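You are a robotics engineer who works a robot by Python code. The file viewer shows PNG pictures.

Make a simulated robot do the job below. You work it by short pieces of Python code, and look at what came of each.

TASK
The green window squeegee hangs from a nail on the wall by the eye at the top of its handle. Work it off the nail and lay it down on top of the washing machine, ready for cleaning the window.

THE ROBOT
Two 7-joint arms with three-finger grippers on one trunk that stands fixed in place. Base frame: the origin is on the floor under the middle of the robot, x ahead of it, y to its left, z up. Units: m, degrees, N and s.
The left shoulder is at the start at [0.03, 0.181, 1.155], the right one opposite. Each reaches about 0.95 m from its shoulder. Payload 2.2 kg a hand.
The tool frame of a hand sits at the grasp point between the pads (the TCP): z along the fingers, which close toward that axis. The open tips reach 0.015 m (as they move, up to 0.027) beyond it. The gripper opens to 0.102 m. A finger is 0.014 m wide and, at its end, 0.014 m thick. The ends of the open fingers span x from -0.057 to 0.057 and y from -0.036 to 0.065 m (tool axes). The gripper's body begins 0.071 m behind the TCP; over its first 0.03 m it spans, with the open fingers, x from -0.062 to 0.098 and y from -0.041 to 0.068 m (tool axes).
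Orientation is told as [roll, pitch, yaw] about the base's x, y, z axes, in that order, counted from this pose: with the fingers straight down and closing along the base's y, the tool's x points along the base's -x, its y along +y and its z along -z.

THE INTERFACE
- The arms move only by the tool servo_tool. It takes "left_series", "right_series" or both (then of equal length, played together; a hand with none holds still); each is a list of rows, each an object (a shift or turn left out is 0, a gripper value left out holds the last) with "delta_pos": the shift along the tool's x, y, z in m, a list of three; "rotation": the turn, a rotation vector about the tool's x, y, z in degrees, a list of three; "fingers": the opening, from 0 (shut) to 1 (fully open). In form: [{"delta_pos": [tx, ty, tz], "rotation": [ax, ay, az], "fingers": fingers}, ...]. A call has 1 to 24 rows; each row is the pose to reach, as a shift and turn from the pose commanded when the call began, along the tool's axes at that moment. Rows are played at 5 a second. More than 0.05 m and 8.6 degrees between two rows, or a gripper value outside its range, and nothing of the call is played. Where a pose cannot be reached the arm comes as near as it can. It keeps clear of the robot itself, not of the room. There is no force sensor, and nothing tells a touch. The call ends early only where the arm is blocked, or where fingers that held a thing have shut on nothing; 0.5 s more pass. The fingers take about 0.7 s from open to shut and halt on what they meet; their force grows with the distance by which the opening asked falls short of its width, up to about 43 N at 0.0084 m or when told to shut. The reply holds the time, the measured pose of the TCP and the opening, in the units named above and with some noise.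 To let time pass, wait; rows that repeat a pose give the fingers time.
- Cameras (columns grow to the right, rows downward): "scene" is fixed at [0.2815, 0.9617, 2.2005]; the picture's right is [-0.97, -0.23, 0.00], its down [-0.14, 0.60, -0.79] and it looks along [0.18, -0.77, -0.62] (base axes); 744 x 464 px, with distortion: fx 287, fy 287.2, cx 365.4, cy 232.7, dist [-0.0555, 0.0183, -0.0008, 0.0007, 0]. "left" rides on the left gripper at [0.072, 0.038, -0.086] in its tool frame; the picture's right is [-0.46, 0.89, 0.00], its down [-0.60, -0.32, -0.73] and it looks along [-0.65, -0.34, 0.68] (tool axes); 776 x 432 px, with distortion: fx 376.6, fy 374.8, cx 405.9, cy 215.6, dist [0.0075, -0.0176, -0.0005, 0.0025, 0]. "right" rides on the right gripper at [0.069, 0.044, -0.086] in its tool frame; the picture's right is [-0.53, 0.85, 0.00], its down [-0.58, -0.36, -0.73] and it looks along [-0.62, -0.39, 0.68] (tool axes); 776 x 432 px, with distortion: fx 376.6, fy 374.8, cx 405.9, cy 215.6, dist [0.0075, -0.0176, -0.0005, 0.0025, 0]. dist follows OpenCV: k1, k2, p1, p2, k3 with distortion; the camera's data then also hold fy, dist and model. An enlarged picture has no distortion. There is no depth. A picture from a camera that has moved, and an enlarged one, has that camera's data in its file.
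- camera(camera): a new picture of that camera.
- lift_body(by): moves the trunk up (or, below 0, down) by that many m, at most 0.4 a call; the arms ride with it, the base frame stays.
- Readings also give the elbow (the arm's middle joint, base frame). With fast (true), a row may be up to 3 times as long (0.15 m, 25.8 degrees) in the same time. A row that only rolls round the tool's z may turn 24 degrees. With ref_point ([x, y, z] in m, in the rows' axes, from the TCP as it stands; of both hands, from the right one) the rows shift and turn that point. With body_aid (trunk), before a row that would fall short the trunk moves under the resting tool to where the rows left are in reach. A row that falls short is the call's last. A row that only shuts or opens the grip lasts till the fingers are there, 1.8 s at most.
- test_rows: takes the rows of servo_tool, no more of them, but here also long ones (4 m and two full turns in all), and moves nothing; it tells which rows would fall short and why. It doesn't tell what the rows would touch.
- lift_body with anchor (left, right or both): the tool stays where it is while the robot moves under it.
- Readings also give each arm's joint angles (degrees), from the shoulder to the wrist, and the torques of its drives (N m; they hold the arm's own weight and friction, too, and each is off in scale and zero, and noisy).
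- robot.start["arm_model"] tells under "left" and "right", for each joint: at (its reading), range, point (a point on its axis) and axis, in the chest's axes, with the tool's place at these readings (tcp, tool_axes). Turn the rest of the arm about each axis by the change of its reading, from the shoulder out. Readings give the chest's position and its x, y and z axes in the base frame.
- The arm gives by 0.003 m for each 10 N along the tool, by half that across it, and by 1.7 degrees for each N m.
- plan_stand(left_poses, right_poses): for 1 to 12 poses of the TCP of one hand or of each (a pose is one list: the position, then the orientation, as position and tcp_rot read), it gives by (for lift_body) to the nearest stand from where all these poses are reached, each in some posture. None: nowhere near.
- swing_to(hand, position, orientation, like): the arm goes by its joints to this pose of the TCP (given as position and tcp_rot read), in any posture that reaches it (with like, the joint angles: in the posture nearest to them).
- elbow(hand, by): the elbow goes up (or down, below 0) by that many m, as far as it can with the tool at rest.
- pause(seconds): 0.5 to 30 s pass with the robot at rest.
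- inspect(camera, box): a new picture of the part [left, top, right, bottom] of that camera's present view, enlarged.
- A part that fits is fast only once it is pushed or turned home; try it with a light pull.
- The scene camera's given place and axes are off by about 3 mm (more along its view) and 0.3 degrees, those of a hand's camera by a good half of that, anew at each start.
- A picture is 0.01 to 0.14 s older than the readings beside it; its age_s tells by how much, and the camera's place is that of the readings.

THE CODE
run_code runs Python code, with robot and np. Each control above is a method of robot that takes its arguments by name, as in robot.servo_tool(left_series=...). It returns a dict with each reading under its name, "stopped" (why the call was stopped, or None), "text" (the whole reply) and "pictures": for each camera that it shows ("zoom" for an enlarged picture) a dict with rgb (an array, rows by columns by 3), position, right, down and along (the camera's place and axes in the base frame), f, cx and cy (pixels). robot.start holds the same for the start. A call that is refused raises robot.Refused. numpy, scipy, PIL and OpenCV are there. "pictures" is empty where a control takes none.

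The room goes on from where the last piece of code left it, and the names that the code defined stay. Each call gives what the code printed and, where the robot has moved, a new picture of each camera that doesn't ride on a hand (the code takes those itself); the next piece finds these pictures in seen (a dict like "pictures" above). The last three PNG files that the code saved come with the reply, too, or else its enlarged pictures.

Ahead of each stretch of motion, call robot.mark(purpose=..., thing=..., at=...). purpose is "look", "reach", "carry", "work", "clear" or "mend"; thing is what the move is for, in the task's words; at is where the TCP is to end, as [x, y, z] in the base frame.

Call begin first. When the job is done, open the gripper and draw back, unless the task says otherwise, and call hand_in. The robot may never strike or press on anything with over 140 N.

Request:
begin()

```text
The code runs in /workdir/runs/start0.
clock: 0.0
left_position: [0.4304, 0.1819, 1.4377]
left_tcp_rot: [0.1, 0.1, 0.0]
left_width: 0.1001
left_joint angles: [-24.0, 14.5, -7.4, 68.6, -19.7, 111.4, 17.9]
left_joint torques: [-5.97, -7.06, -12.24, -10.13, 0.0, 0.03, -0.17]
left_elbow: [0.1288, 0.2637, 1.5077]
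right_position: [0.5539, -0.1811, 1.2445]
right_tcp_rot: [-0.1, 0.1, 0.0]
right_width: 0.0996
right_joint angles: [-12.0, 16.5, 15.1, 67.2, -19.7, 85.7, 14.3]
right_joint torques: [-8.23, -18.63, -17.88, -3.7, 0.14, 0.12, 0.16]
right_elbow: [0.2087, -0.2532, 1.4692]
trunk travel left (down, up): [-0.239, 0.301]
chest position: [0.004, 0.0002, 1.1527]
chest axes: [[1.0, 0.0, -0.0028], [0.0, 1.0, 0.0], [0.0028, 0.0, 1.0]]
at 0 s; pictures: scene
```

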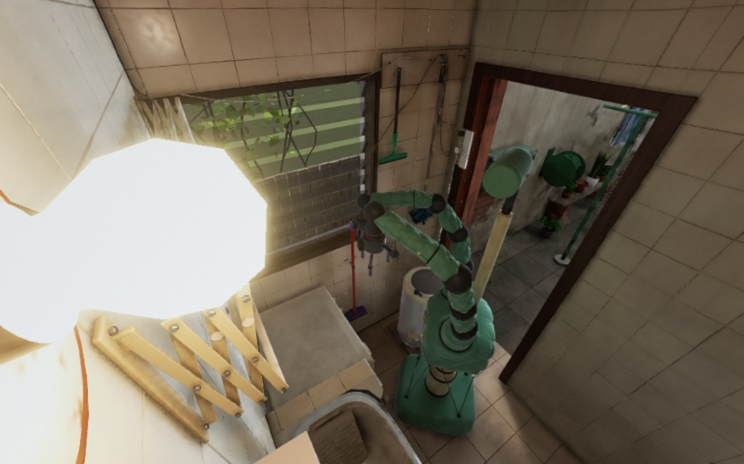

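```python
import json
print(robot.start.keys())
print(robot.start['text'])
print(json.dumps(robot.start['arm_model'],default=lambda o:np.asarray(o).tolist()))
p=robot.start['pictures']['scene']
print({k:v for k,v in p.items() if k!='rgb'})
from PIL import Image
z=robot.inspect(camera='scene',box=[350,40,480,180])
print(z['text'])
Z1=z['pictures']['zoom']
print({k:v for k,v in Z1.items() if k!='rgb'},Z1['rgb'].shape)
Image.fromarray(Z1['rgb']).save('z1.png')
for c in ['left','right']:
    r=robot.camera(camera=c)
    Image.fromarray(r['pictures'][c]['rgb']).save(c+'.png')
```

```text
dict_keys(['stopped', 'text', 'clock', 'left_position', 'left_tcp_rot', 'left_width', 'left_joint angles', 'left_joint torques', 'left_elbow', 'right_position', 'right_tcp_rot', 'right_width', 'right_joint angles', 'right_joint torques', 'right_elbow', 'trunk travel left (down, up)', 'chest position', 'chest axes', 'pictures', 'arm_model'])
clock: 0.0
left_position: [0.4304, 0.1819, 1.4377]
left_tcp_rot: [0.1, 0.1, 0.0]
left_width: 0.1001
left_joint angles: [-24.0, 14.5, -7.4, 68.6, -19.7, 111.4, 17.9]
left_joint torques: [-5.97, -7.06, -12.24, -10.13, 0.0, 0.03, -0.17]
left_elbow: [0.1288, 0.2637, 1.5077]
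right_position: [0.5539, -0.1811, 1.2445]
right_tcp_rot: [-0.1, 0.1, 0.0]
right_width: 0.0996
right_joint angles: [-12.0, 16.5, 15.1, 67.2, -19.7, 85.7, 14.3]
right_joint torques: [-8.23, -18.63, -17.88, -3.7, 0.14, 0.12, 0.16]
right_elbow: [0.2087, -0.2532, 1.4692]
trunk travel left (down, up): [-0.239, 0.301]
chest position: [0.004, 0.0002, 1.1527]
chest axes: [[1.0, 0.0, -0.0028], [0.0, 1.0, 0.0], [0.0028, 0.0, 1.0]]
{"left": {"at": [-24.04, 14.55, -7.41, 68.64, -19.7, 111.38, 17.93], "range": [[-129.0, 129.0], [-84.0, 118.0], [-26.0, 95.0], [2.0, 147.0], [-164.0, 164.0], [-115.0, 115.0], [-172.0, 172.0]], "point": [[0.0272, 0.1238, -0.1559], [0.0268, 0.1812, 0.0014], [0.0692, 0.2254, 0.1783], [0.1244, 0.2641, 0.357], [0.2136, 0.2486, 0.4311], [0.4214, 0.1813, 0.5177], [0.4217, 0.1813, 0.4477]], "axis": [[-0.0026, 0.3429, 0.9394], [0.4082, 0.8579, -0.312], [0.4082, 0.8579, -0.312], [0.4082, 0.8579, -0.312], [-0.8843, 0.2867, -0.3686], [0.3079, 0.9514, 0.0014], [-0.0046, 0.0, 1.0]], "slides": [false, false, false, false, false, false, false], "tcp": [0.4225, 0.1813, 0.2892], "tool_axes": [[-1.0, 0.0, -0.0046], [0.0, 1.0, 0.0], [0.0046, 0.0, -1.0]]}, "right": {"at": [-12.02, 16.53, 15.1, 67.22, -19.66, 85.65, 14.28], "range": [[-129.0, 129.0], [-84.0, 118.0], [-26.0, 95.0], [2.0, 147.0], [-164.0, 164.0], [-115.0, 115.0], [-172.0, 172.0]], "point": [[0.0272, -0.1238, -0.1559], [0.0268, -0.1812, 0.0014], [0.0784, -0.2324, 0.1739], [0.2057, -0.2546, 0.3146], [0.3182, -0.2392, 0.3425], [0.5454, -0.1814, 0.3257], [0.5457, -0.1813, 0.2557]], "axis": [[0.0026, 0.3429, -0.9394], [-0.2092, 0.9188, 0.3348], [-0.2092, 0.9188, 0.3348], [-0.2092, 0.9188, 0.3348], [0.9667, 0.246, -0.0713], [-0.2467, 0.9691, -0.0008], [0.0045, 0.0004, -1.0]], "slides": [false, false, false, false, false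, false, false], "tcp": [0.5464, -0.1813, 0.0972], "tool_axes": [[-1.0, -0.0001, -0.0045], [-0.0001, 1.0, 0.0004], [0.0045, 0.0004, -1.0]]}}
{'position': array([0.2815, 0.9617, 2.2005]), 'right': array([-0.974 , -0.2267,  0.    ]), 'down': array([-0.1395,  0.5996, -0.7881]), 'along': array([ 0.1786, -0.7675, -0.6156]), 'f': 287.0, 'cx': 365.4, 'cy': 232.7, 'fy': 287.2, 'dist': array([-0.0555,  0.0183, -0.0008,  0.0007,  0.    ]), 'model': 'radial', 'age_s': 0.103}
3.19 times; it has an f, cx and cy of its own
{'position': array([0.2815, 0.9617, 2.2005]), 'right': array([-0.974 , -0.2267,  0.    ]), 'down': array([-0.1395,  0.5996, -0.7881]), 'along': array([ 0.1786, -0.7675, -0.6156]), 'f': 914.5, 'cx': 209.9, 'cy': 629.8, 'age_s': 0.103} (462, 744, 3)
at 0 s; pictures: z1.png, left.png, right.png
```

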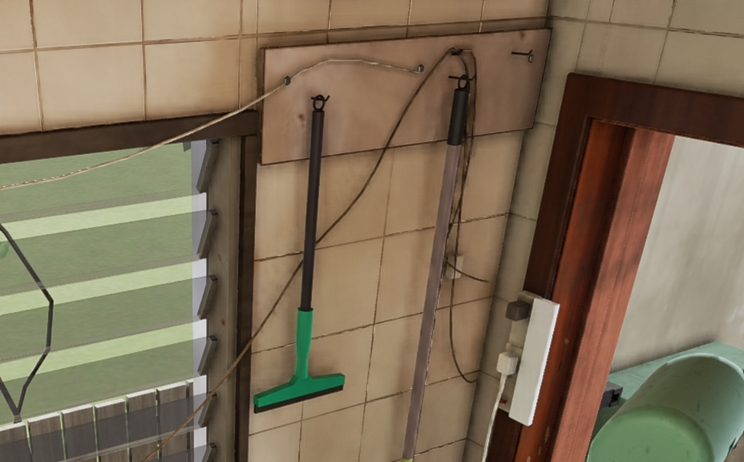

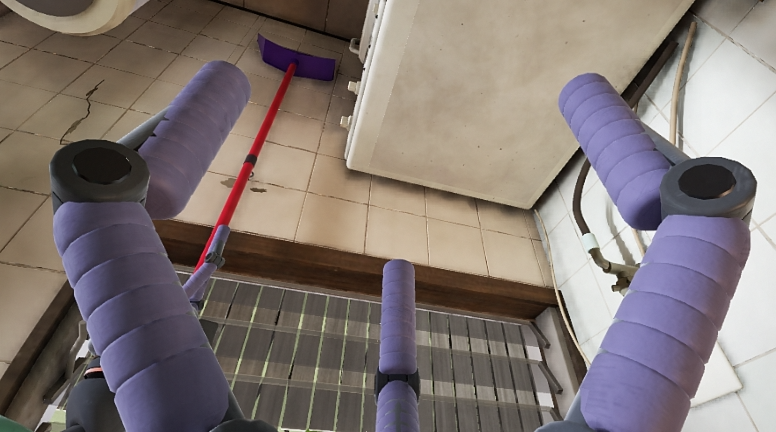

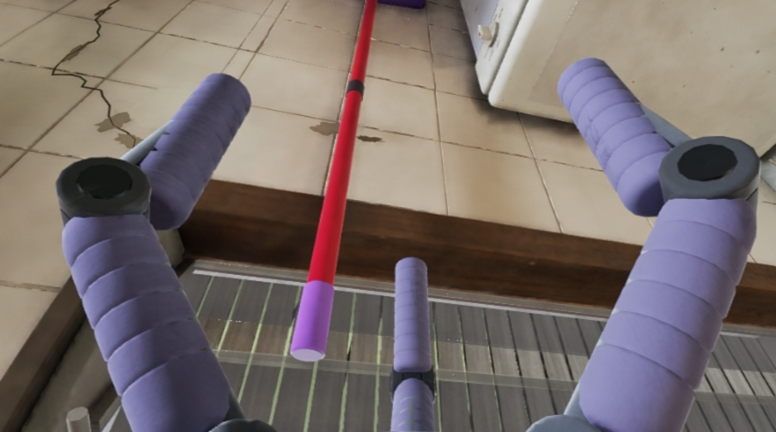

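```python
PIC={}
PIC['scene0']=robot.start['pictures']['scene']
for c in ['left','right']:
    PIC[c+'0']=robot.camera(camera=c)['pictures'][c]
    print({k:v for k,v in PIC[c+'0'].items() if k!='rgb'})
PIC['z1']=Z1
for n,b in [('za',[380,55,420,85]),('zb',[370,125,420,170]),('zc',[230,200,440,440])]:
    z=robot.inspect(camera='scene',box=b); print(z['text'])
    PIC[n]=z['pictures']['zoom']
    print({k:v for k,v in PIC[n].items() if k in('f','cx','cy')})
    Image.fromarray(PIC[n]['rgb']).save(n+'.png')
```

```text
{'position': array([0.359 , 0.2182, 1.5255]), 'right': array([0.4655, 0.885 , 0.    ]), 'down': array([ 0.6049, -0.3182,  0.73  ]), 'along': array([ 0.6461, -0.3398, -0.6834]), 'f': 376.6, 'cx': 405.9, 'cy': 215.6, 'fy': 374.8, 'dist': array([ 0.0075, -0.0176, -0.0005,  0.0025,  0.    ]), 'model': 'radial', 'age_s': 0.025}
{'position': array([ 0.4844, -0.1375,  1.3336]), 'right': array([ 0.5318,  0.8469, -0.001 ]), 'down': array([ 0.5793, -0.3629,  0.7299]), 'along': array([ 0.6178, -0.3888, -0.6835]), 'f': 376.6, 'cx': 405.9, 'cy': 215.6, 'fy': 374.8, 'dist': array([ 0.0075, -0.0176, -0.0005,  0.0025,  0.    ]), 'model': 'radial', 'age_s': 0.038}
14.64 times; it has an f, cx and cy of its own
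{'f': 4201.8, 'cx': -143.0, 'cy': 2649.6}
10.11 times; it has an f, cx and cy of its own
{'f': 2900.6, 'cx': 70.4, 'cy': 1096.7}
1.86 times; it has an f, cx and cy of its own
{'f': 534.8, 'cx': 431.3, 'cy': 61.6}
at 0 s; pictures: za.png, zb.png, zc.png
```

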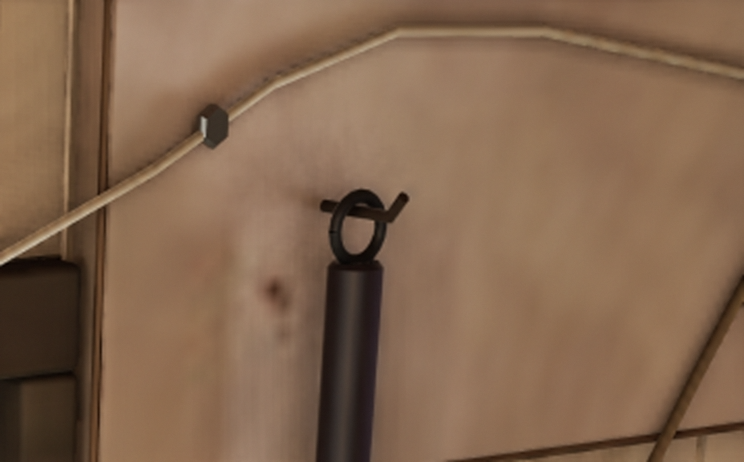

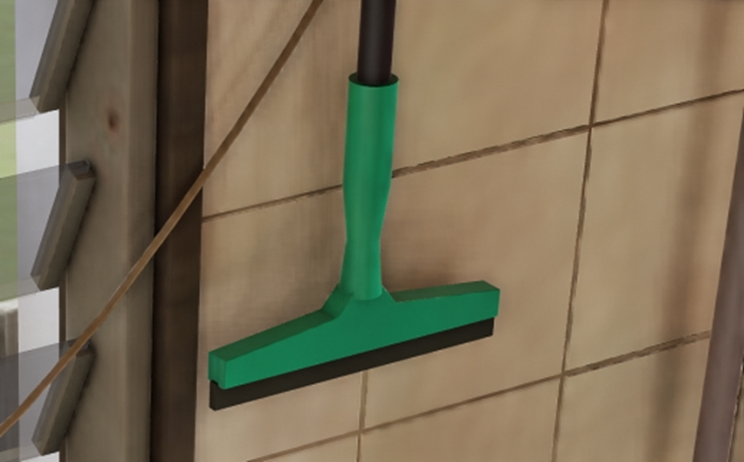

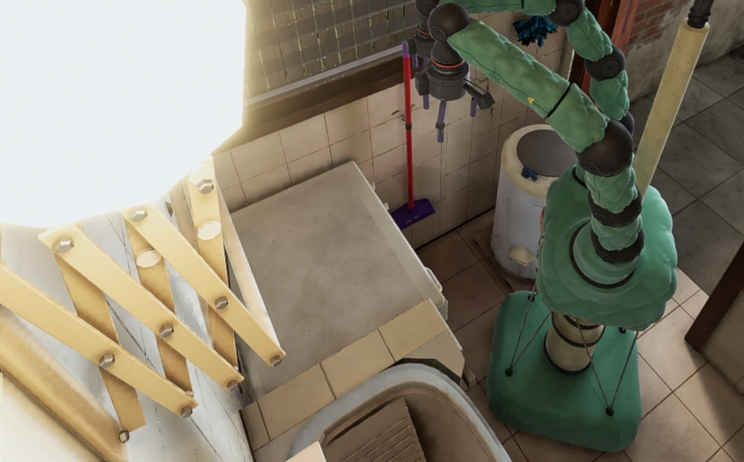

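```python
import cv2
from scipy.spatial.transform import Rotation as Rot
np.set_printoptions(precision=4,suppress=True)
def camR(p):
    R=np.array([p['right'],p['down'],p['along']],float).T
    u,s,vt=np.linalg.svd(R); return u@vt
def ray(p,uv):
    K=np.array([[p['f'],0,p['cx']],[0,p.get('fy',p['f']),p['cy']],[0,0,1.]])
    d=np.array(p.get('dist',np.zeros(5)),float)
    x=cv2.undistortPointsIter(np.array([[uv]],float),K,d,None,None,(3,100,1e-10))[0,0]
    v=camR(p)@np.array([x[0],x[1],1]); return np.array(p['position'],float),v/np.linalg.norm(v)
def proj(p,X):
    K=np.array([[p['f'],0,p['cx']],[0,p.get('fy',p['f']),p['cy']],[0,0,1.]])
    d=np.array(p.get('dist',np.zeros(5)),float)
    Xc=(np.atleast_2d(X)-p['position'])@camR(p)
    return cv2.projectPoints(Xc.astype(float),np.zeros(3),np.zeros(3),K,d)[0][:,0].squeeze()
def tri(*obs):
    A=np.zeros((3,3));b=np.zeros(3);rs=[]
    for p,uv in obs:
        o,v=ray(PIC[p] if isinstance(p,str) else p,uv); M=np.eye(3)-np.outer(v,v);A+=M;b+=M@o;rs.append((o,M))
    X=np.linalg.solve(A,b)
    return X,[round(float(np.linalg.norm(M@(X-o))),4) for o,M in rs]
def onplane(p,uv,n,d):
    o,v=ray(PIC[p] if isinstance(p,str) else p,uv); n=np.array(n,float)
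    return o+v*(d-n@o)/(n@v)
print('wm corner',tri(('zc',(353,161)),('left0',(348,168)),('right0',(490,103))))
print('mop top',tri(('zc',(405,42)),('right0',(308,355))))
print('mop ring',tri(('zc',(408,126)),('left0',(250,159)),('right0',(355,88))))
print('stain',tri(('left0',(258,190)),('right0',(370,139))))
print('stain2',tri(('left0',(229,183)),('right0',(324,128))))
print('crack',tri(('left0',(87,96)),('right0',(53,72))))
print('crack',tri(('left0',(63,139)),('right0',(134,140))))
for uv in [(415,250),(495,208)]: print('floor',onplane('zc',uv,[0,0,1],0))
for n,b in [('zd',[380,45,480,105]),('ze',[340,150,460,260]),('zf',[250,270,390,420])]:
    z=robot.inspect(camera='scene',box=b); print(z['text'])
    PIC[n]=z['pictures']['zoom']
    Image.fromarray(PIC[n]['rgb']).save(n+'.png')
```

```text
wm corner (array([ 0.8283, -0.1935,  0.788 ]), [0.0008, 0.0031, 0.0033])
mop top (array([ 0.6664, -0.3322,  1.2256]), [0.0004, 0.0004])
mop ring (array([ 0.6638, -0.3325,  0.8593]), [0.0033, 0.0025, 0.0022])
stain (array([ 0.7096, -0.336 ,  0.9157]), [0.0, 0.0])
stain2 (array([ 0.6637, -0.376 ,  0.9166]), [0.0003, 0.0003])
crack (array([ 0.4103, -0.7642,  0.6902]), [0.0518, 0.0518])
crack (array([ 0.4642, -0.404 ,  1.0724]), [0.0568, 0.0568])
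floor [ 0.6736 -0.3918  0.    ]
floor [ 0.3461 -0.7069  0.    ]
7.24 times; it has an f, cx and cy of its own
4.17 times; it has an f, cx and cy of its own
2.97 times; it has an f, cx and cy of its own
at 0 s; pictures: zd.png, ze.png, zf.png
```

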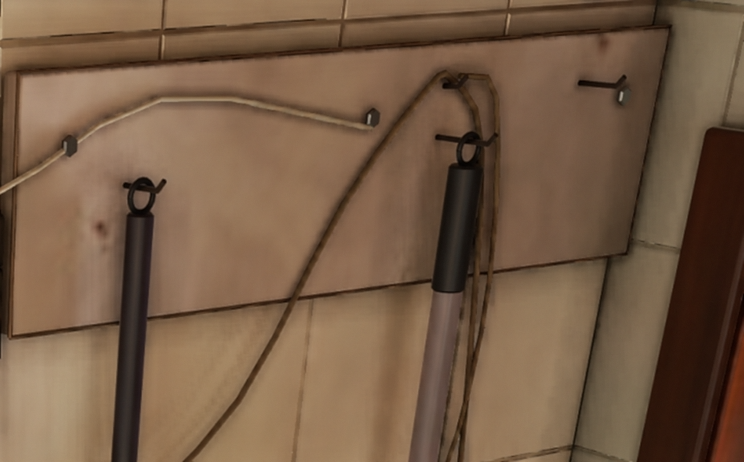

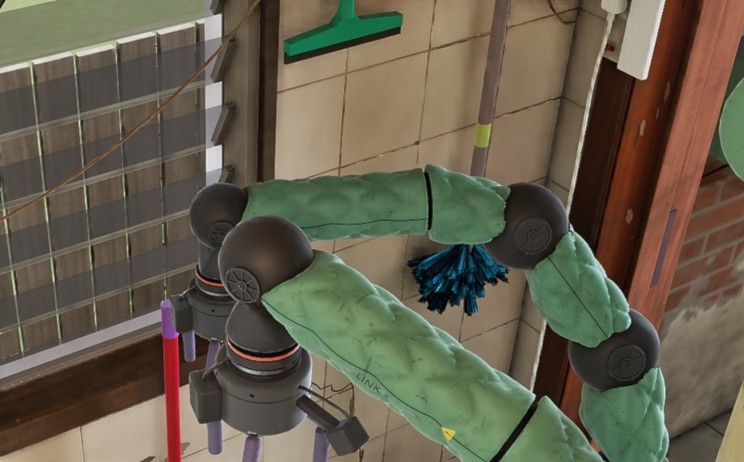

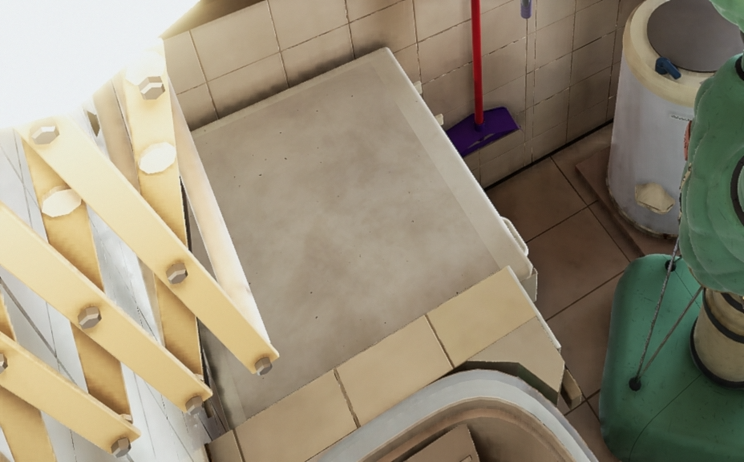

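```python
def hdir(p,a,b):
    o,v1=ray(PIC[p],a);o,v2=ray(PIC[p],b);n=np.cross(v1,v2);d=np.cross(n,[0,0,1]);return np.degrees(np.arctan2(d[1],d[0]))%180
print(hdir('zf',(485,189),(612,121)),hdir('zd',(18,72),(668,27)),hdir('zd',(12,336),(630,253)),hdir('zb',(203,218),(743,91)),hdir('zf',(195,131),(385,48)),hdir('left0',(165,219),(550,288)),hdir('right0',(215,181),(620,247)))
for uv in [(485,189),(612,121)]: print('floor',onplane('zf',uv,[0,0,1],0))
th=np.radians(42.5)
U=np.array([np.cos(th),np.sin(th),0]);N=np.array([-np.sin(th),np.cos(th),0]);Zv=np.array([0,0,1.])
def W(X): return np.array([X@U,X@N,X[2]])
for X in [onplane('zf',(485,189),Zv,0),onplane('zf',(612,121),Zv,0),np.array([0.7096,-0.336,0.9157]),np.array([0.6637,-0.376,0.9166]),np.array([0.6664,-0.3322,1.2256]),np.array([0.8283,-0.1935,0.788])]: print(W(X))
print('wm')
for p,uv in [('zf',(387,47)),('zf',(195,131)),('zf',(532,275)),('zf',(507,267)),('zf',(235,428)),('left0',(348,168)),('left0',(530,208)),('left0',(692,0)),('left0',(390,0))]:
    X=onplane(p,uv,Zv,0.79);print(p,uv,X,W(X))
for d in [-0.72,-0.68,-0.66]:
  print(d)
  for p,uv in [('za',(323,206)),('za',(357,212)),('za',(389,217)),('za',(405,195)),('za',(355,264)),('za',(328,268)),('za',(383,268)),('zb',(374,80)),('zb',(361,295)),('zb',(212,409)),('zb',(493,335))]:
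    X=onplane(p,uv,N,d);print(p,uv,X,W(X))
```

```text
44.41845820185492 43.58212151911096 44.440283114039254 44.49588011798725 44.64680684336492 45.43066929547993 44.57571740779153
floor [ 0.6747 -0.3922  0.    ]
floor [ 0.3491 -0.7113  0.    ]
[ 0.2325 -0.745   0.    ]
[-0.2231 -0.7603  0.    ]
[ 0.2962 -0.7271  0.9157]
[ 0.2353 -0.7256  0.9166]
[ 0.2669 -0.6951  1.2256]
[ 0.48   -0.7023  0.788 ]
wm
zf (387, 47) [ 0.8276 -0.1926  0.79  ] [ 0.48   -0.7011  0.79  ]
zf (195, 131) [1.1228 0.0994 0.79  ] [ 0.895  -0.6852  0.79  ]
zf (532, 275) [0.4146 0.2345 0.79  ] [ 0.4641 -0.1072  0.79  ]
zf (507, 267) [0.4593 0.2304 0.79  ] [ 0.4943 -0.1404  0.79  ]
zf (235, 428) [0.7958 0.5632 0.79  ] [ 0.9673 -0.1224  0.79  ]
left0 (348, 168) [ 0.8305 -0.1946  0.79  ] [ 0.4809 -0.7046  0.79  ]
left0 (530, 208) [1.1879 0.1733 0.79  ] [ 0.9929 -0.6748  0.79  ]
left0 (692, 0) [0.7925 0.562  0.79  ] [ 0.964  -0.1211  0.79  ]
left0 (390, 0) [0.5448 0.0881 0.79  ] [ 0.4612 -0.3031  0.79  ]
-0.72
za (323, 206) [ 0.4806 -0.5361  1.9941] [-0.0078 -0.72    1.9941]
za (357, 212) [ 0.471  -0.545   1.9915] [-0.0209 -0.72    1.9915]
za (389, 217) [ 0.4618 -0.5534  1.9893] [-0.0334 -0.72    1.9893]
za (405, 195) [ 0.4577 -0.5572  1.995 ] [-0.039 -0.72   1.995]
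za (355, 264) [ 0.4706 -0.5453  1.9772] [-0.0214 -0.72    1.9772]
za (328, 268) [ 0.4782 -0.5384  1.9768] [-0.0112 -0.72    1.9768]
za (383, 268) [ 0.4626 -0.5527  1.9752] [-0.0324 -0.72    1.9752]
zb (374, 80) [ 0.4705 -0.5454  1.6897] [-0.0216 -0.72    1.6897]
zb (361, 295) [ 0.4701 -0.5458  1.5732] [-0.0221 -0.72    1.5732]
zb (212, 409) [ 0.539  -0.4827  1.5279] [ 0.0713 -0.72    1.5279]
zb (493, 335) [ 0.4017 -0.6084  1.5307] [-0.1149 -0.72    1.5307]
-0.68
za (323, 206) [ 0.4742 -0.4878  2.0007] [ 0.0201 -0.68    2.0007]
za (357, 212) [ 0.4649 -0.4963  1.9983] [ 0.0074 -0.68    1.9983]
za (389, 217) [ 0.456  -0.5045  1.9961] [-0.0046 -0.68    1.9961]
za (405, 195) [ 0.452  -0.5081  2.0016] [-0.01   -0.68    2.0016]
za (355, 264) [ 0.4645 -0.4967  1.9844] [ 0.0069 -0.68    1.9844]
za (328, 268) [ 0.4718 -0.4899  1.984 ] [ 0.0169 -0.68    1.984 ]
za (383, 268) [ 0.4567 -0.5038  1.9825] [-0.0037 -0.68    1.9825]
zb (374, 80) [ 0.4644 -0.4968  1.7062] [ 0.0068 -0.68    1.7062]
zb (361, 295) [ 0.464  -0.4971  1.5935] [ 0.0063 -0.68    1.5935]
zb (212, 409) [ 0.5307 -0.436   1.5496] [ 0.0967 -0.68    1.5496]
zb (493, 335) [ 0.3979 -0.5577  1.5523] [-0.0835 -0.68    1.5523]
-0.66
za (323, 206) [ 0.471  -0.4636  2.0041] [ 0.0341 -0.66    2.0041]
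za (357, 212) [ 0.4618 -0.472   2.0017] [ 0.0216 -0.66    2.0017]
za (389, 217) [ 0.4531 -0.48    1.9995] [ 0.0098 -0.66    1.9995]
za (405, 195) [ 0.4492 -0.4836  2.0049] [ 0.0045 -0.66    2.0049]
za (355, 264) [ 0.4615 -0.4723  1.988 ] [ 0.0211 -0.66    1.988 ]
za (328, 268) [ 0.4687 -0.4657  1.9876] [ 0.0309 -0.66    1.9876]
za (383, 268) [ 0.4538 -0.4794  1.9862] [ 0.0107 -0.66    1.9862]
zb (374, 80) [ 0.4614 -0.4724  1.7145] [ 0.021  -0.66    1.7145]
zb (361, 295) [ 0.461  -0.4728  1.6036] [ 0.0205 -0.66    1.6036]
zb (212, 409) [ 0.5265 -0.4127  1.5605] [ 0.1094 -0.66    1.5605]
zb (493, 335) [ 0.3959 -0.5324  1.5632] [-0.0678 -0.66    1.5632]
at 0 s; pictures: none, as the robot has not moved
```

```python
th=np.radians(44.5)
U=np.array([np.cos(th),np.sin(th),0]);N=np.array([-np.sin(th),np.cos(th),0]);Zv=np.array([0,0,1.])
def W(X): X=np.array(X); return np.array([X@U,X@N,X[2]])
def B(u,n,z): return u*U+n*N+z*Zv
for X in [onplane('zf',(485,189),Zv,0),onplane('zf',(612,121),Zv,0),np.array([0.7096,-0.336,0.9157]),np.array([0.6637,-0.376,0.9166]),np.array([0.6664,-0.3322,1.2256]),np.array([0.8283,-0.1935,0.788])]: print(W(X))
print('wm')
for p,uv in [('zf',(387,47)),('zf',(195,131)),('zf',(532,275)),('zf',(507,267)),('zf',(235,428)),('left0',(348,168)),('left0',(530,208)),('left0',(692,0)),('left0',(390,0))]:
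    X=onplane(p,uv,Zv,0.79);print(p,uv,X,W(X))
for d in [-0.737,-0.72]:
  X0=onplane('za',(323,206),N,d);u0=X0@U
  print(d,W(X0))
  for p,uv in [('za',(323,206)),('za',(357,212)),('za',(389,217)),('za',(405,195)),('za',(361,189)),('za',(355,264)),('zb',(374,80)),('zb',(361,295)),('zb',(355,372))]:
    X=onplane(p,uv,U,u0);print(p,uv,X,W(X))
print('shoulders',W([0.03,-0.181,1.155]),W([0.03,0.181,1.155]))
print('tcp',W(robot.start['right_position']),W(robot.start['left_position']),'cam',W(PIC['scene0']['position']))
for n,b in [('zg',[100,60,420,300]),('zh',[400,120,580,330])]:
    z=robot.inspect(camera='scene',box=b); print(z['text'])
    PIC[n]=z['pictures']['zoom']
    Image.fromarray(PIC[n]['rgb']).save(n+'.png')
```

```text
[ 0.2063 -0.7527  0.    ]
[-0.2495 -0.752   0.    ]
[ 0.2706 -0.737   0.9157]
[ 0.2098 -0.7334  0.9166]
[ 0.2425 -0.704   1.2256]
[ 0.4552 -0.7186  0.788 ]
wm
zf (387, 47) [ 0.8276 -0.1926  0.79  ] [ 0.4553 -0.7174  0.79  ]
zf (195, 131) [1.1228 0.0994 0.79  ] [ 0.8705 -0.716   0.79  ]
zf (532, 275) [0.4146 0.2345 0.79  ] [ 0.46   -0.1233  0.79  ]
zf (507, 267) [0.4593 0.2304 0.79  ] [ 0.4891 -0.1576  0.79  ]
zf (235, 428) [0.7958 0.5632 0.79  ] [ 0.9624 -0.1561  0.79  ]
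left0 (348, 168) [ 0.8305 -0.1946  0.79  ] [ 0.456  -0.7209  0.79  ]
left0 (530, 208) [1.1879 0.1733 0.79  ] [ 0.9687 -0.709   0.79  ]
left0 (692, 0) [0.7925 0.562  0.79  ] [ 0.9592 -0.1546  0.79  ]
left0 (390, 0) [0.5448 0.0881 0.79  ] [ 0.4503 -0.319   0.79  ]
-0.737 [-0.0463 -0.737   1.991 ]
za (323, 206) [ 0.4836 -0.5581  1.991 ] [-0.0463 -0.737   1.991 ]
za (357, 212) [ 0.471  -0.5454  1.9915] [-0.0463 -0.7191  1.9915]
za (389, 217) [ 0.4595 -0.5336  1.9921] [-0.0463 -0.7026  1.9921]
za (405, 195) [ 0.4544 -0.5284  1.9989] [-0.0463 -0.6953  1.9989]
za (361, 189) [ 0.4701 -0.5444  1.9979] [-0.0463 -0.7178  1.9979]
za (355, 264) [ 0.4706 -0.5449  1.9772] [-0.0463 -0.7184  1.9772]
zb (374, 80) [ 0.4704 -0.5447  1.69  ] [-0.0463 -0.7182  1.69  ]
zb (361, 295) [ 0.4699 -0.5442  1.5739] [-0.0463 -0.7175  1.5739]
zb (355, 372) [ 0.4706 -0.5449  1.5291] [-0.0463 -0.7185  1.5291]
-0.72 [-0.0335 -0.72    1.9939]
za (323, 206) [ 0.4808 -0.537   1.9939] [-0.0335 -0.72    1.9939]
za (357, 212) [ 0.4684 -0.5244  1.9944] [-0.0335 -0.7024  1.9944]
za (389, 217) [ 0.457  -0.5128  1.995 ] [-0.0335 -0.6861  1.995 ]
za (405, 195) [ 0.452  -0.5077  2.0017] [-0.0335 -0.6789  2.0017]
za (361, 189) [ 0.4675 -0.5235  2.0007] [-0.0335 -0.7011  2.0007]
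za (355, 264) [ 0.4679 -0.524   1.9803] [-0.0335 -0.7017  1.9803]
zb (374, 80) [ 0.4678 -0.5238  1.6971] [-0.0335 -0.7015  1.6971]
zb (361, 295) [ 0.4673 -0.5233  1.5826] [-0.0335 -0.7008  1.5826]
zb (355, 372) [ 0.468  -0.524   1.5384] [-0.0335 -0.7017  1.5384]
shoulders [-0.1055 -0.1501  1.155 ] [0.1483 0.1081 1.155 ]
tcp [ 0.2681 -0.5174  1.2445] [ 0.4345 -0.1719  1.4377] cam [0.8748 0.4886 2.2005]
1.85 times; it has an f, cx and cy of its own
2.13 times; it has an f, cx and cy of its own
at 0 s; pictures: zg.png, zh.png
```

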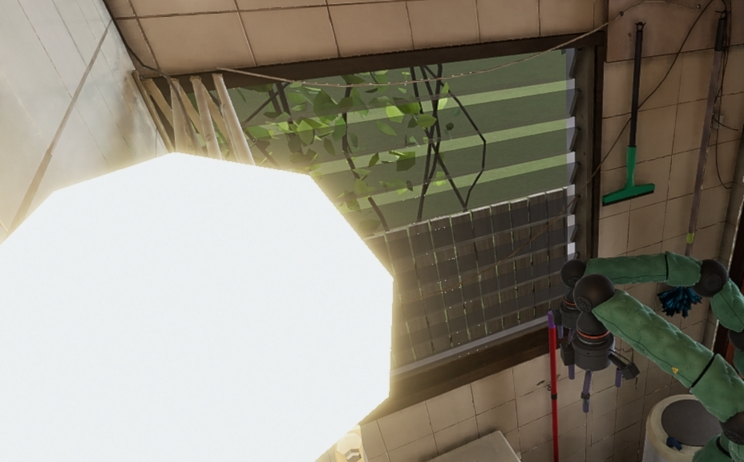

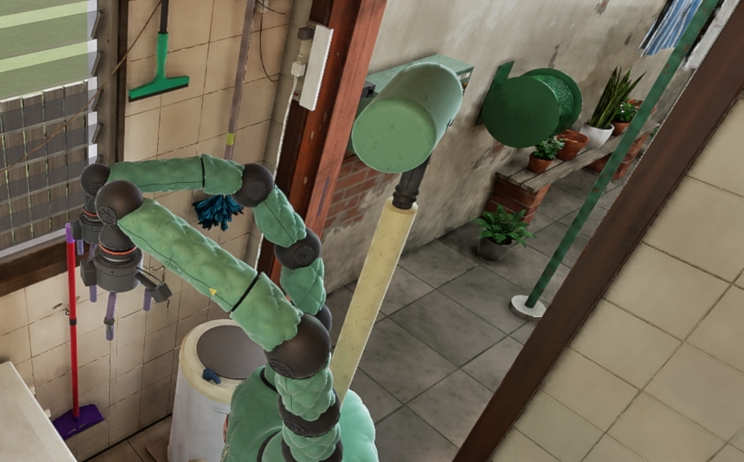

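```python
from scipy.optimize import least_squares
AM=robot.start['arm_model']
CH0=np.array(robot.start['chest position']);CA0=np.array(robot.start['chest axes']).T
def fk(q,hand='right',ch=None,ca=None):
    m=AM[hand];ch=CH0 if ch is None else ch;ca=CA0 if ca is None else ca
    R=np.eye(3);t=np.zeros(3);pts=[]
    for i in range(7):
        a=np.array(m['axis'][i]);a=a/np.linalg.norm(a);p=np.array(m['point'][i])
        pts.append(R@p+t)
        Ri=Rot.from_rotvec(a*np.radians(q[i]-m['at'][i])).as_matrix()
        t=t+R@(p-Ri@p);R=R@Ri
    P=R@np.array(m['tcp'])+t;Rt=R@np.array(m['tool_axes']).T
    return ch+ca@P,ca@Rt,np.array([ch+ca@p for p in pts])
R0=np.diag([-1.,1,-1])
def rpy2R(r): return Rot.from_euler('xyz',r,degrees=True).as_matrix()@R0
def R2rpy(R): return Rot.from_matrix(R@R0.T).as_euler('xyz',degrees=True)
q0=np.array(robot.start['right_joint angles'])
P,R,pts=fk(q0);print(P,R2rpy(R),pts)
rng=np.array(AM['right']['range'])
def ik(P,R,qs,dz=0,w=0.0002):
    qs=np.array(qs,float)
    def f(q):
        p,r,_=fk(q,ch=CH0+[0,0,dz])
        return np.r_[(p-P)*10,Rot.from_matrix(r@R.T).as_rotvec()*3,(q-qs)*w]
    s=least_squares(f,np.clip(qs,rng[:,0]+1,rng[:,1]-1),bounds=(rng[:,0],rng[:,1]))
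    return s.x,np.linalg.norm(s.fun[:3])/10,np.degrees(np.linalg.norm(s.fun[3:6])/3)
def Rgrasp(al,pit=0):
    al=np.radians(al);z=-N*np.cos(al)+U*np.sin(al);x=-Zv;y=np.cross(z,x)
    return np.array([x,y,z]).T@Rot.from_euler('y',-pit,degrees=True).as_matrix()
def Rlay(yaw): # rotation of the squeegee from hanging to lying
    return Rot.from_rotvec(Zv*np.radians(yaw)).as_matrix()@Rot.from_rotvec(U*np.pi/2).as_matrix()
print(W(Rlay(0)@Zv),W(Rlay(20)@Zv))
for al in [15,20,25]:
    Rg=Rgrasp(al);Pg=B(-0.03,-0.70,1.735)-0.016*Rg[:,2]
    for dz in [0,0.05]:
        print(al,dz,'grasp',ik(Pg,Rg,[-40,10,15,40,0,-40,0],dz))
        print(al,dz,'pre',ik(Pg-0.1*Rg[:,2],Rg,[-40,10,15,40,0,-40,0],dz))
    for yaw in [0,20]:
      for u in [0.58,0.62]:
        Rp=Rlay(yaw)@Rg;Pp=B(u,-0.40,0.805)-0.016*Rp[:,2]
        for dz in [0,-0.1]:
            print(al,yaw,u,dz,'place',ik(Pp,Rp,[-30,70,15,30,0,40,0],dz))
```

```text
[ 0.5506 -0.1816  1.2487] [-0.0176 -0.0979 -0.0469] [[ 0.0308 -0.1236  0.9967]
 [ 0.0308 -0.181   1.154 ]
 [ 0.0828 -0.2322  1.3264]
 [ 0.2104 -0.2545  1.4668]
 [ 0.323  -0.2392  1.4944]
 [ 0.5502 -0.1815  1.4772]
 [ 0.5503 -0.1815  1.4072]]
[-0. -1.  0.] [ 0.342  -0.9397  0.    ]
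15 0 grasp (array([  0.7159, -15.2641,  14.988 ,  50.2022, -47.6163,  39.1045,
        17.571 ]), np.float64(9.224175912544048e-06), np.float64(0.0027328812618771683))
15 0 pre (array([-17.5684, -31.4348,  21.7896,  59.5873, -67.039 ,  50.8947,
        28.2421]), np.float64(1.9276619178486332e-05), np.float64(0.003778524756177388))
15 0.05 grasp (array([  5.0152, -25.6693,  25.6079,  57.7978, -50.1758,  31.3453,
        23.8038]), np.float64(1.2820445031570576e-05), np.float64(0.0036644294950909538))
15 0.05 pre (array([-11.0643, -40.8917,  29.3554,  67.9906, -66.7839,  43.5449,
        33.6052]), np.float64(2.050949074127262e-05), np.float64(0.004431297155655468))
15 0 0.58 0 place (array([-18.2293,  72.0759,  26.3651,  30.3674, -17.2702,  45.1561,
        73.4373]), np.float64(4.489233547842912e-06), np.float64(0.0021806218473573043))
15 0 0.58 -0.1 place (array([-21.0475,  61.8466,  25.1892,  36.7423, -16.2567,  50.6272,
        74.4146]), np.float64(4.997849105763534e-06), np.float64(0.0020024326959024214))
15 0 0.62 0 place (array([-19.5724,  90.5188,   8.6007,  20.0339, -15.1498,  54.7381,
        71.3187]), np.float64(8.735709092662236e-06), np.float64(0.002127342533587831))
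15 0 0.62 -0.1 place (array([-22.2231,  77.3048,  12.7747,  25.1615, -14.764 ,  59.1267,
        72.8323]), np.float64(3.211325346898437e-06), np.float64(0.001722791809199983))
15 20 0.58 0 place (array([-16.7657,  76.7545,  18.9839,  31.0319, -10.5653,  49.3945,
        47.7591]), np.float64(1.3756696790053893e-06), np.float64(0.001226878108808135))
15 20 0.58 -0.1 place (array([-19.5536,  66.1543,  19.1915,  36.3291, -10.0529,  54.8199,
        49.4782]), np.float64(2.109229234334849e-06), np.float64(0.001160384644708268))
15 20 0.62 0 place (array([-18.1552, 105.5431, -10.9445,  17.7764,  -9.0449,  63.6561,
        46.2594]), np.float64(0.0009521292104828943), np.float64(0.13049245070068582))
15 20 0.62 -0.1 place (array([-20.7844,  85.0301,   3.6274,  22.3416,  -9.1103,  65.5281,
        48.6874]), np.float64(1.412327137706427e-05), np.float64(0.0025604764799526634))
20 0 grasp (array([  5.3895, -13.4775,   9.7237,  52.9376, -32.4255,  36.3502,
         5.9897]), np.float64(4.884940608699177e-06), np.float64(0.0019137971215267553))
20 0 pre (array([ -8.8688, -29.8523,  15.1776,  63.0045, -50.689 ,  44.1212,
        17.5239]), np.float64(1.6760217632298273e-05), np.float64(0.003532323411903187))
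20 0.05 grasp (array([  9.8194, -22.1837,  16.3986,  63.7354, -32.5354,  27.0406,
         9.2112]), np.float64(7.568383567547413e-06), np.float64(0.0023576434718288147))
20 0.05 pre (array([ -1.2346, -38.0654,  20.4517,  73.1363, -47.8067,  34.8782,
        19.9007]), np.float64(1.8167156197350912e-05), np.float64(0.004097229373101308))
20 0 0.58 0 place (array([-17.2982,  66.5163,  32.1189,  33.6651, -15.9944,  36.8301,
        72.2281]), np.float64(6.242743763116397e-06), np.float64(0.002655608375348021))
20 0 0.58 -0.1 place (array([-20.2153,  56.4412,  29.9386,  40.8831, -15.1082,  42.2833,
        73.5002]), np.float64(6.474542481575717e-06), np.float64(0.0023946252971559414))
20 0 0.62 0 place (array([-18.7284,  80.3705,  19.6788,  24.8227, -14.1095,  44.2935,
        70.9253]), np.float64(2.8622215825156275e-06), np.float64(0.002040731089644732))
20 0 0.62 -0.1 place (array([-21.4683,  68.8296,  20.7673,  30.8147, -13.7299,  49.1777,
        72.5278]), np.float64(3.667101304349185e-06), np.float64(0.0019200729127027678))
20 20 0.58 0 place (array([-15.3477,  72.2383,  22.4683,  35.4199,  -5.9746,  42.3327,
        43.5045]), np.float64(1.9832766414797493e-06), np.float64(0.0012138664771616987))
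20 20 0.58 -0.1 place (array([-18.2177,  61.7601,  22.1951,  40.9066,  -5.9424,  47.805 ,
        45.9321]), np.float64(3.1100372559576055e-06), np.float64(0.0011818872495299878))
20 20 0.62 0 place (array([-16.8401,  88.6594,   8.4965,  23.3642,  -5.3559,  52.0104,
        43.8661]), np.float64(9.048304158375683e-06), np.float64(0.0016759974460705692))
20 20 0.62 -0.1 place (array([-19.5431,  75.6802,  12.1724,  28.7572,  -5.5081,  56.1283,
        46.3277]), np.float64(3.3267731677441513e-06), np.float64(0.0012043241807966122))
25 0 grasp (array([ 10.5461, -11.8464,   6.4199,  53.4159, -15.0033,  35.9613,
        -7.703 ]), np.float64(4.485544535490578e-06), np.float64(0.0015386194953070534))
25 0 pre (array([  3.0141, -27.2641,   8.6715,  65.2722, -26.2579,  39.141 ,
         0.0431]), np.float64(5.744573245238817e-06), np.float64(0.0016146060778470788))
25 0.05 grasp (array([ 15.0038, -19.701 ,  11.1317,  65.8629,  -9.8523,  26.1156,
       -10.5356]), np.float64(5.817533815698358e-06), np.float64(0.0012252008842176497))
25 0.05 pre (array([ 11.3489, -33.9727,  11.309 ,  77.2817, -16.352 ,  29.4096,
        -5.5062]), np.float64(5.540556977239284e-06), np.float64(0.0007142007531221924))
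25 0 0.58 0 place (array([-16.2829,  62.1446,  36.7526,  36.5177, -13.8518,  28.901 ,
        69.8877]), np.float64(7.5359306584896166e-06), np.float64(0.0032152867837487217))
25 0 0.58 -0.1 place (array([-19.3029,  52.0133,  33.9203,  44.4846, -13.3797,  34.2773,
        71.7477]), np.float64(7.616215345513415e-06), np.float64(0.002850555536991383))
25 0 0.62 0 place (array([-17.8081,  73.9665,  26.4355,  28.7315, -12.3125,  35.2743,
        69.2838]), np.float64(4.7786604278926095e-06), np.float64(0.0025073151951856033))
25 0 0.62 -0.1 place (array([-20.641 ,  62.8042,  26.3313,  35.3883, -12.2118,  40.2602,
        71.3042]), np.float64(5.510195596933176e-06), np.float64(0.0023229485577485635))
25 20 0.58 0 place (array([-13.858 ,  68.9897,  24.7004,  39.4351,   0.2479,  36.0303,
        37.3036]), np.float64(2.5092095811328736e-06), np.float64(0.0011093441695725042))
25 20 0.58 -0.1 place (array([-16.81  ,  58.3989,  24.2899,  45.0841,  -0.6195,  41.3905,
        40.868 ]), np.float64(3.7046672998254255e-06), np.float64(0.001144713713142962))
25 20 0.62 0 place (array([-15.4566,  81.9959,  14.7698,  28.2649,  -0.2233,  44.1241,
        39.2343]), np.float64(3.2093640158210898e-06), np.float64(0.0010386344457323168))
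25 20 0.62 -0.1 place (array([-18.2359,  69.9896,  16.7939,  33.8984,  -0.9054,  48.496 ,
        42.4037]), np.float64(1.2781119639370333e-06), np.float64(0.0009794825396209198))
at 0 s; pictures: none, as the robot has not moved
```

```python
AL=20
Rg=Rgrasp(AL);Hg=B(-0.03,-0.70,1.735)
Ppre=Hg-0.10*Rg[:,2]-0.006*Rg[:,1]
qpre=ik(Ppre,Rg,[-5,-25,15,60,-45,42,14])[0];print(qpre)
ST=robot.start
def pose(r,h='right'): return np.array(r[h+'_position']),rpy2R(r[h+'_tcp_rot'])
Ps,Rs=pose(ST)
CAMT=Rs.T@(PIC['right0']['position']-Ps);CAMR=Rs.T@camR(PIC['right0']);print(CAMT,CAMR)
def vcam(P,R):
    p=dict(PIC['right0']);Rc=R@CAMR;p.update(position=P+R@CAMT,right=Rc[:,0],down=Rc[:,1],along=Rc[:,2]);return p
from scipy.spatial.transform import Slerp
def slerp(Ra,Rb,s): return Ra@Rot.from_rotvec(Rot.from_matrix(Ra.T@Rb).as_rotvec()*s).as_matrix()
def path1(s):
    P=Ps+(Ppre-Ps)*s+N*0.03*np.sin(np.pi*s)
    return P,slerp(Rs,Rg,s)
q=q0.copy()
for s in np.linspace(0,1,11):
    P,R=path1(s);q,e,_=ik(P,R,q);_,_,pts=fk(q)
    c=vcam(P,R)
    print(round(s,1),W(P),'wrist',W(pts[5]),'elb',W(pts[3]),np.round(q),W(c['position']),np.round(proj(c,B(-0.03,-0.70,1.697))),np.round(proj(c,B(-0.03,-0.70,1.995))))
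```

```text
[ -3.4331 -27.7229  14.6067  61.2877 -43.9655  41.2481  13.3024]
[ 0.0697  0.0434 -0.0891] [[-0.5318 -0.578  -0.619 ]
 [ 0.8469 -0.3641 -0.3876]
 [-0.0014 -0.7303  0.6831]]
0.0 [ 0.2681 -0.5174  1.2445] wrist [ 0.2687 -0.5174  1.473 ] elb [-0.0247 -0.3311  1.4647] [-12.  17.  15.  67. -20.  86.  14.] [ 0.2491 -0.4376  1.3336] [-8446. 10708.] [ 655. -233.]
0.1 [ 0.2343 -0.5172  1.2935] wrist [ 0.2159 -0.4866  1.5193] elb [-0.0776 -0.303   1.4877] [-14.   7.  15.  73. -24.  81.  17.] [ 0.2112 -0.4257  1.3694] [-2.3340e+08  3.4608e+08] [-1018.  3841.]
0.2 [ 0.2005 -0.5179  1.3426] wrist [ 0.1647 -0.4569  1.5599] elb [-0.1263 -0.2765  1.4993] [-15.  -2.  15.  78. -28.  78.  19.] [ 0.1749 -0.4164  1.4035] [ 21961. -38579.] [-570390. 2037530.]
0.3 [ 0.1667 -0.5203  1.3917] wrist [ 0.1155 -0.4297  1.5951] elb [-0.1695 -0.2534  1.5024] [-17.  -9.  14.  81. -33.  76.  22.] [ 0.1402 -0.4109  1.4362] [291. 472.] [ 108798. -595829.]
0.4 [ 0.1329 -0.5251  1.4407] wrist [ 0.0686 -0.4066  1.6252] elb [-0.2063 -0.2348  1.4996] [-19. -14.  13.  82. -38.  74.  23.] [ 0.1073 -0.41    1.4681] [212. 697.] [  581. -1601.]
0.5 [ 0.0991 -0.5327  1.4897] wrist [ 0.0246 -0.3888  1.6508] elb [-0.236  -0.2204  1.4938] [-20. -19.  11.  83. -44.  72.  24.] [ 0.0759 -0.4143  1.4994] [283. 550.] [411. 773.]
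0.6 [ 0.0653 -0.5433  1.5388] wrist [-0.0165 -0.377   1.6724] elb [-0.2586 -0.2093  1.4875] [-21. -22.  10.  82. -48.  69.  24.] [ 0.0462 -0.4239  1.5308] [329. 428.] [460. 697.]
0.7 [ 0.0316 -0.5566  1.5878] wrist [-0.0543 -0.3716  1.6908] elb [-0.2737 -0.1998  1.4828] [-20. -24.   8.  80. -52.  64.  23.] [ 0.018  -0.4389  1.5626] [356. 325.] [493. 565.]
0.8 [-0.0022 -0.5723  1.6369] wrist [-0.0889 -0.3728  1.7068] elb [-0.2807 -0.1903  1.4814] [-17. -25.   6.  78. -53.  58.  22.] [-0.0089 -0.4587  1.5954] [371. 229.] [517. 457.]
0.9 [-0.036  -0.5897  1.686 ] wrist [-0.1201 -0.3802  1.7212] elb [-0.2785 -0.1808  1.4846] [-12. -24.   4.  74. -52.  50.  19.] [-0.0347 -0.4826  1.6295] [377. 122.] [539. 368.]
1.0 [-0.0698 -0.6081  1.735 ] wrist [-0.148  -0.3934  1.735 ] elb [-0.2661 -0.1742  1.4923] [ -3. -22.   2.  69. -45.  40.  15.] [-0.0595 -0.5095  1.6653] [371. -28.] [562. 287.]
at 0 s; pictures: none, as the robot has not moved
```

```python
print('corner',W(onplane('zd',(668,27),N,-0.72)),'door foot',W(onplane('scene0',(502,379),Zv,0)))
for uv in [(330,30),(305,110),(296,68)]: print('box',W(onplane('zh',uv,U,-0.40)))
for i in range(3):
    r=robot.camera(camera='right');print(r.keys(),r['pictures']['right']['position'],r.get('right_position'),r.get('right_tcp_rot'),r.get('clock'))
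def rows_for(poses,P0,R0_,fing=None):
    rows=[]
    for i,(P,R) in enumerate(poses):
        d={'delta_pos':(R0_.T@(P-P0)).tolist(),'rotation':Rot.from_matrix(R0_.T@R).as_rotvec(degrees=True).tolist()}
        if fing is not None: d['fingers']=float(fing[i] if np.ndim(fing) else fing)
        rows.append(d)
    return rows
def ease(n): 
    t=np.arange(1,n+1)/n;return 0.5-0.5*np.cos(np.pi*t)
def steps(poses,P0,R0_):
    a=[(P0,R0_)]+list(poses)
    return max(np.linalg.norm(a[i+1][0]-a[i][0]) for i in range(len(poses))),max(np.degrees(Rot.from_matrix(a[i][1].T@a[i+1][1]).magnitude()) for i in range(len(poses)))
ps=[path1(s) for s in ease(22)]
print(steps(ps,Ps,Rs))
print(robot.test_rows(right_series=rows_for(ps,Ps,Rs))['text'])
```

```text
corner [-0.5034 -0.72    2.0578] door foot [-0.5368  0.1791  0.    ]
box [-0.4    -0.5099  1.6943]
box [-0.4    -0.531   1.4733]
box [-0.4    -0.5902  1.5706]
dict_keys(['stopped', 'text', 'taken', 'pictures']) [ 0.4844 -0.1375  1.3336] None None None
dict_keys(['stopped', 'text', 'taken', 'pictures']) [ 0.4844 -0.1375  1.3336] None None None
dict_keys(['stopped', 'text', 'taken', 'pictures']) [ 0.4844 -0.1375  1.3336] None None None
(np.float64(0.04299302230530254), np.float64(6.608076502119556))
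every row is in reach
at 0 s; pictures: scene
```

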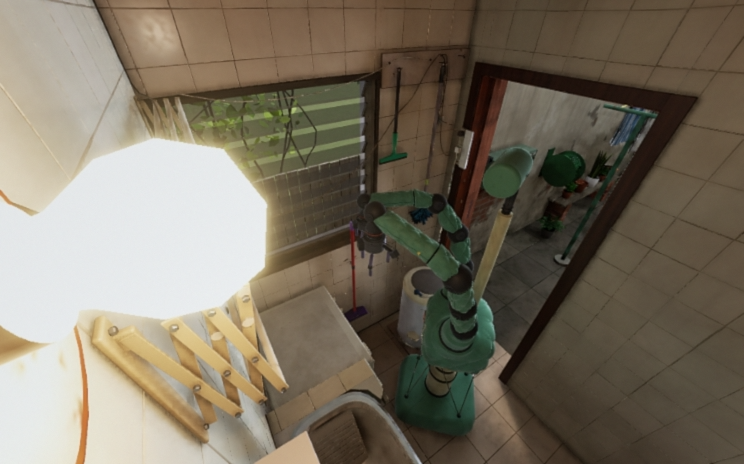

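```python
CMD=[Ps.copy(),Rs.copy()]
LOG=[]
def play(poses,fing=None,**kw):
    rows=rows_for(poses,CMD[0],CMD[1],fing)
    r=robot.servo_tool(right_series=rows,**kw)
    CMD[0],CMD[1]=poses[-1][0].copy(),poses[-1][1].copy()
    P,R=pose(r);LOG.append(r)
    print('stopped',r['stopped'],'clock',r['clock'])
    print('W tcp',W(P),'err',W(P-CMD[0]),'rot err',Rot.from_matrix(CMD[1].T@R).as_rotvec(degrees=True),'width',r['right_width'])
    print('q',r['right_joint angles'],'tau',r['right_joint torques'],'chest',r['chest position'],'elbow',W(r['right_elbow']))
    return r
def snap(name,cam='right',box=None):
    r=robot.camera(camera=cam) if box is None else robot.inspect(camera=cam,box=box)
    PIC[name]=r['pictures'][cam if box is None else 'zoom']
    Image.fromarray(PIC[name]['rgb']).save(name+'.png');return PIC[name]
robot.mark(purpose='reach',thing='green window squeegee',at=(Hg-0.016*Rg[:,2]).tolist())
e=ease(17)
r=play([path1(0.76*s) for s in e],fing=1-0.35*e)
print(r['text'],r['pictures'].keys())
snap('r1')
```

```text
stopped None clock 4.6
W tcp [ 0.0075 -0.5651  1.6199] err [-0.0037  0.0006  0.0026] rot err [-0.3158  0.2792  0.2229] width 0.0655
q [-19.0, -24.7, 6.8, 78.0, -52.6, 61.8, 22.1] tau [-3.86, 0.81, -7.84, -3.28, -0.56, -1.82, 0.21] chest [0.0025, -0.0003, 1.1526] elbow [-0.2794 -0.1956  1.4839]
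clock: 4.6
left_position: [0.4302, 0.1813, 1.4388]
left_tcp_rot: [0.1, 0.1, 0.0]
left_width: 0.1001
left_joint angles: [-23.9, 14.9, -7.4, 68.3, -19.7, 111.5, 17.8]
left_joint torques: [-6.03, -7.29, -12.42, -10.19, 0.01, 0.05, -0.15]
left_elbow: [0.1316, 0.2642, 1.5089]
right_position: [0.4015, -0.3978, 1.6199]
right_tcp_rot: [-9.4, -68.0, -11.0]
right_width: 0.0655
right_joint angles: [-19.0, -24.7, 6.8, 78.0, -52.6, 61.8, 22.1]
right_joint torques: [-3.86, 0.81, -7.84, -3.28, -0.56, -1.82, 0.21]
right_elbow: [-0.0622, -0.3354, 1.4839]
right joints allow a turn about the tool's z of: [150.0, -190.0]
trunk travel left (down, up): [-0.239, 0.301]
chest position: [0.0025, -0.0003, 1.1526]
chest axes: [[1.0, 0.0, -0.0016], [0.0, 1.0, 0.0005], [0.0016, -0.0005, 1.0]] dict_keys([])
at 5 s; pictures: scene, r1.png
```

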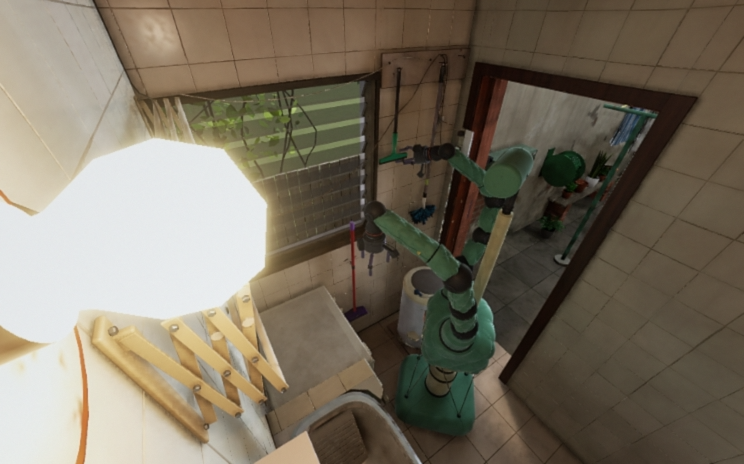

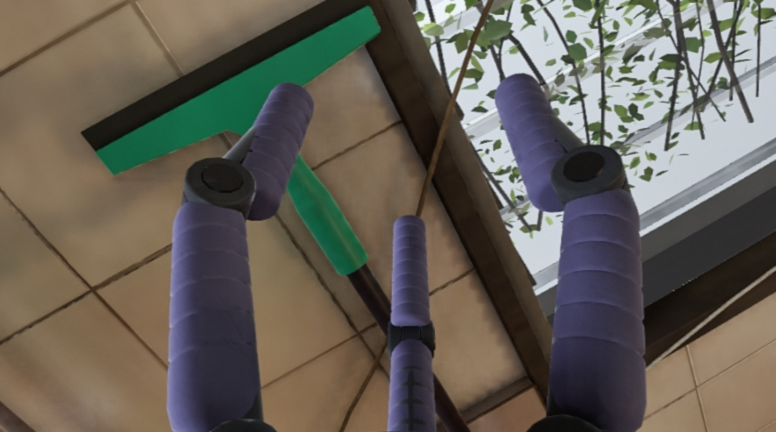

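```python
for nm,a,b in [('sleeve top',(354,266),(374,80)),('rubber -U',(81,132),(493,335)),('green top front -U',(113,175),(499,290)),('green top front +U',(381,30),(224,360)),('green bot front +U',(369,6),(224,388)),('green bot front -U',(96,151),(498,314)),('tile',(93,289),(590,125))]:
    X,e=tri(('r1',a),('zb',b));print(nm,W(X),e)
P,R=pose(LOG[-1]);print(R.T@(PIC['r1']['position']-P),Rot.from_matrix(CAMR.T@R.T@camR(PIC['r1'])).as_rotvec(degrees=True))
print(W(PIC['r1']['position']))
snap('r1a',box=[290,190,450,350]);snap('r1b',box=[60,0,400,200])
```

```text
sleeve top [-0.0395 -0.7081  1.6946] [0.0009, 0.0009]
rubber -U [-0.133  -0.7073  1.5354] [0.0001, 0.0001]
green top front -U [-0.1312 -0.7028  1.564 ] [0.0008, 0.0008]
green top front +U [ 0.052  -0.7039  1.564 ] [0.0001, 0.0001]
green bot front +U [ 0.0517 -0.7032  1.5489] [0.0003, 0.0003]
green bot front -U [-0.1319 -0.704   1.5488] [0.0005, 0.0005]
tile [-0.225  -0.75    1.6239] [0.0002, 0.0002]
[ 0.0693  0.0455 -0.0867] [-0.2708 -0.2136  0.1528]
[ 0.0005 -0.4507  1.5849]
at 5 s; pictures: r1a.png, r1b.png
```

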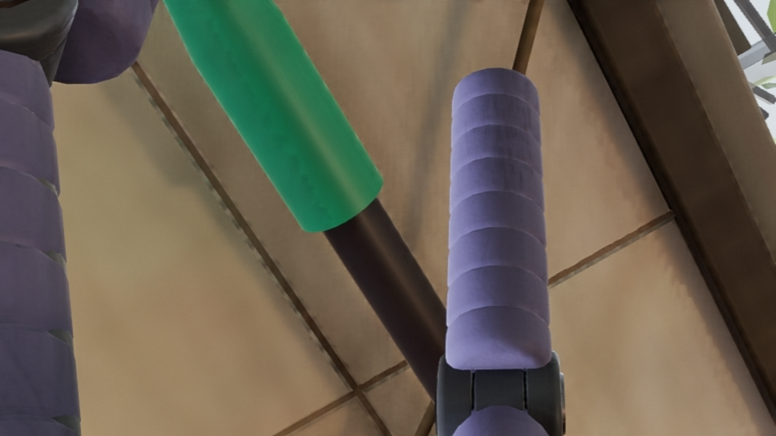

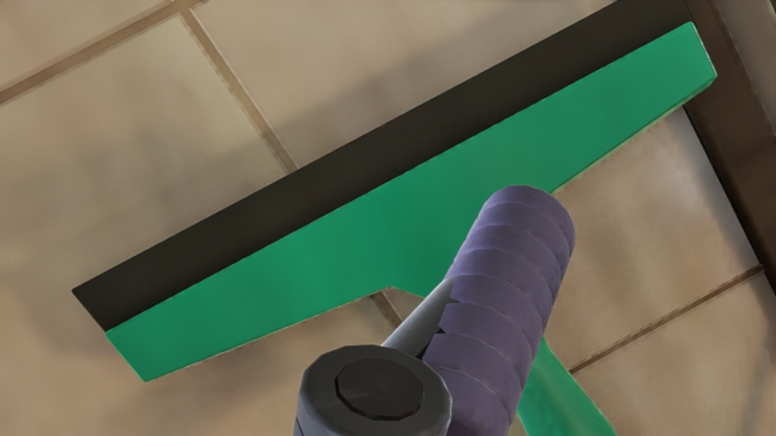

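```python
az=np.radians(32.15);el=np.arcsin(0.6834)
CAMT=np.array([0.0816*np.cos(az),0.0816*np.sin(az),-0.0862])
rr=np.array([-np.sin(az),np.cos(az),0]);aa=np.array([-np.cos(az)*np.cos(el),-np.sin(az)*np.cos(el),np.sin(el)])
CAMR=np.array([rr,np.cross(aa,rr),aa]).T
def tcp_from(p):
    R=camR(p)@CAMR.T;return p['position']-R@CAMT,R
Pc,Rc=tcp_from(PIC['r1']);print(W(Pc-CMD[0]),Rot.from_matrix(CMD[1].T@Rc).as_rotvec(degrees=True))
Pm,Rm=pose(LOG[-1])
CMD[0]=(Pc+Pm)/2
Hg=B(-0.040,-0.709,1.735)
Ppre=Hg-0.085*Rg[:,2]-0.0055*Rg[:,1]
Pa,Ra=CMD[0].copy(),CMD[1].copy()
e=ease(8)
r=play([(Pa+(Ppre-Pa)*s,slerp(Ra,Rg,s)) for s in e],fing=0.65)
snap('r2')
Pc,Rc=tcp_from(PIC['r2']);print(W(Pc-CMD[0]),Rot.from_matrix(CMD[1].T@Rc).as_rotvec(degrees=True))
print(proj(PIC['r2'],B(-0.04,-0.709,1.993)),proj(PIC['r2'],Hg))
```

```text
[-0.0026  0.0021  0.0029] [-0.1978  0.0089  0.4612]
stopped None clock 6.7
W tcp [-0.0745 -0.6308  1.7335] err [-0.0002  0.0002 -0.0015] rot err [-0.      0.0266  0.0964] width 0.0655
q [3.1, -19.4, 1.6, 66.6, -35.6, 37.6, 8.2] tau [-3.81, -3.29, -8.57, -3.22, -0.06, -2.48, 0.22] chest [0.0024, -0.0004, 1.1526] elbow [-0.2485 -0.1781  1.5009]
[0.0007 0.0009 0.0009] [ 0.14   -0.0058  0.2721]
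[566.6664 302.1738] [413.6371  60.9722]
at 7 s; pictures: scene, r2.png
```

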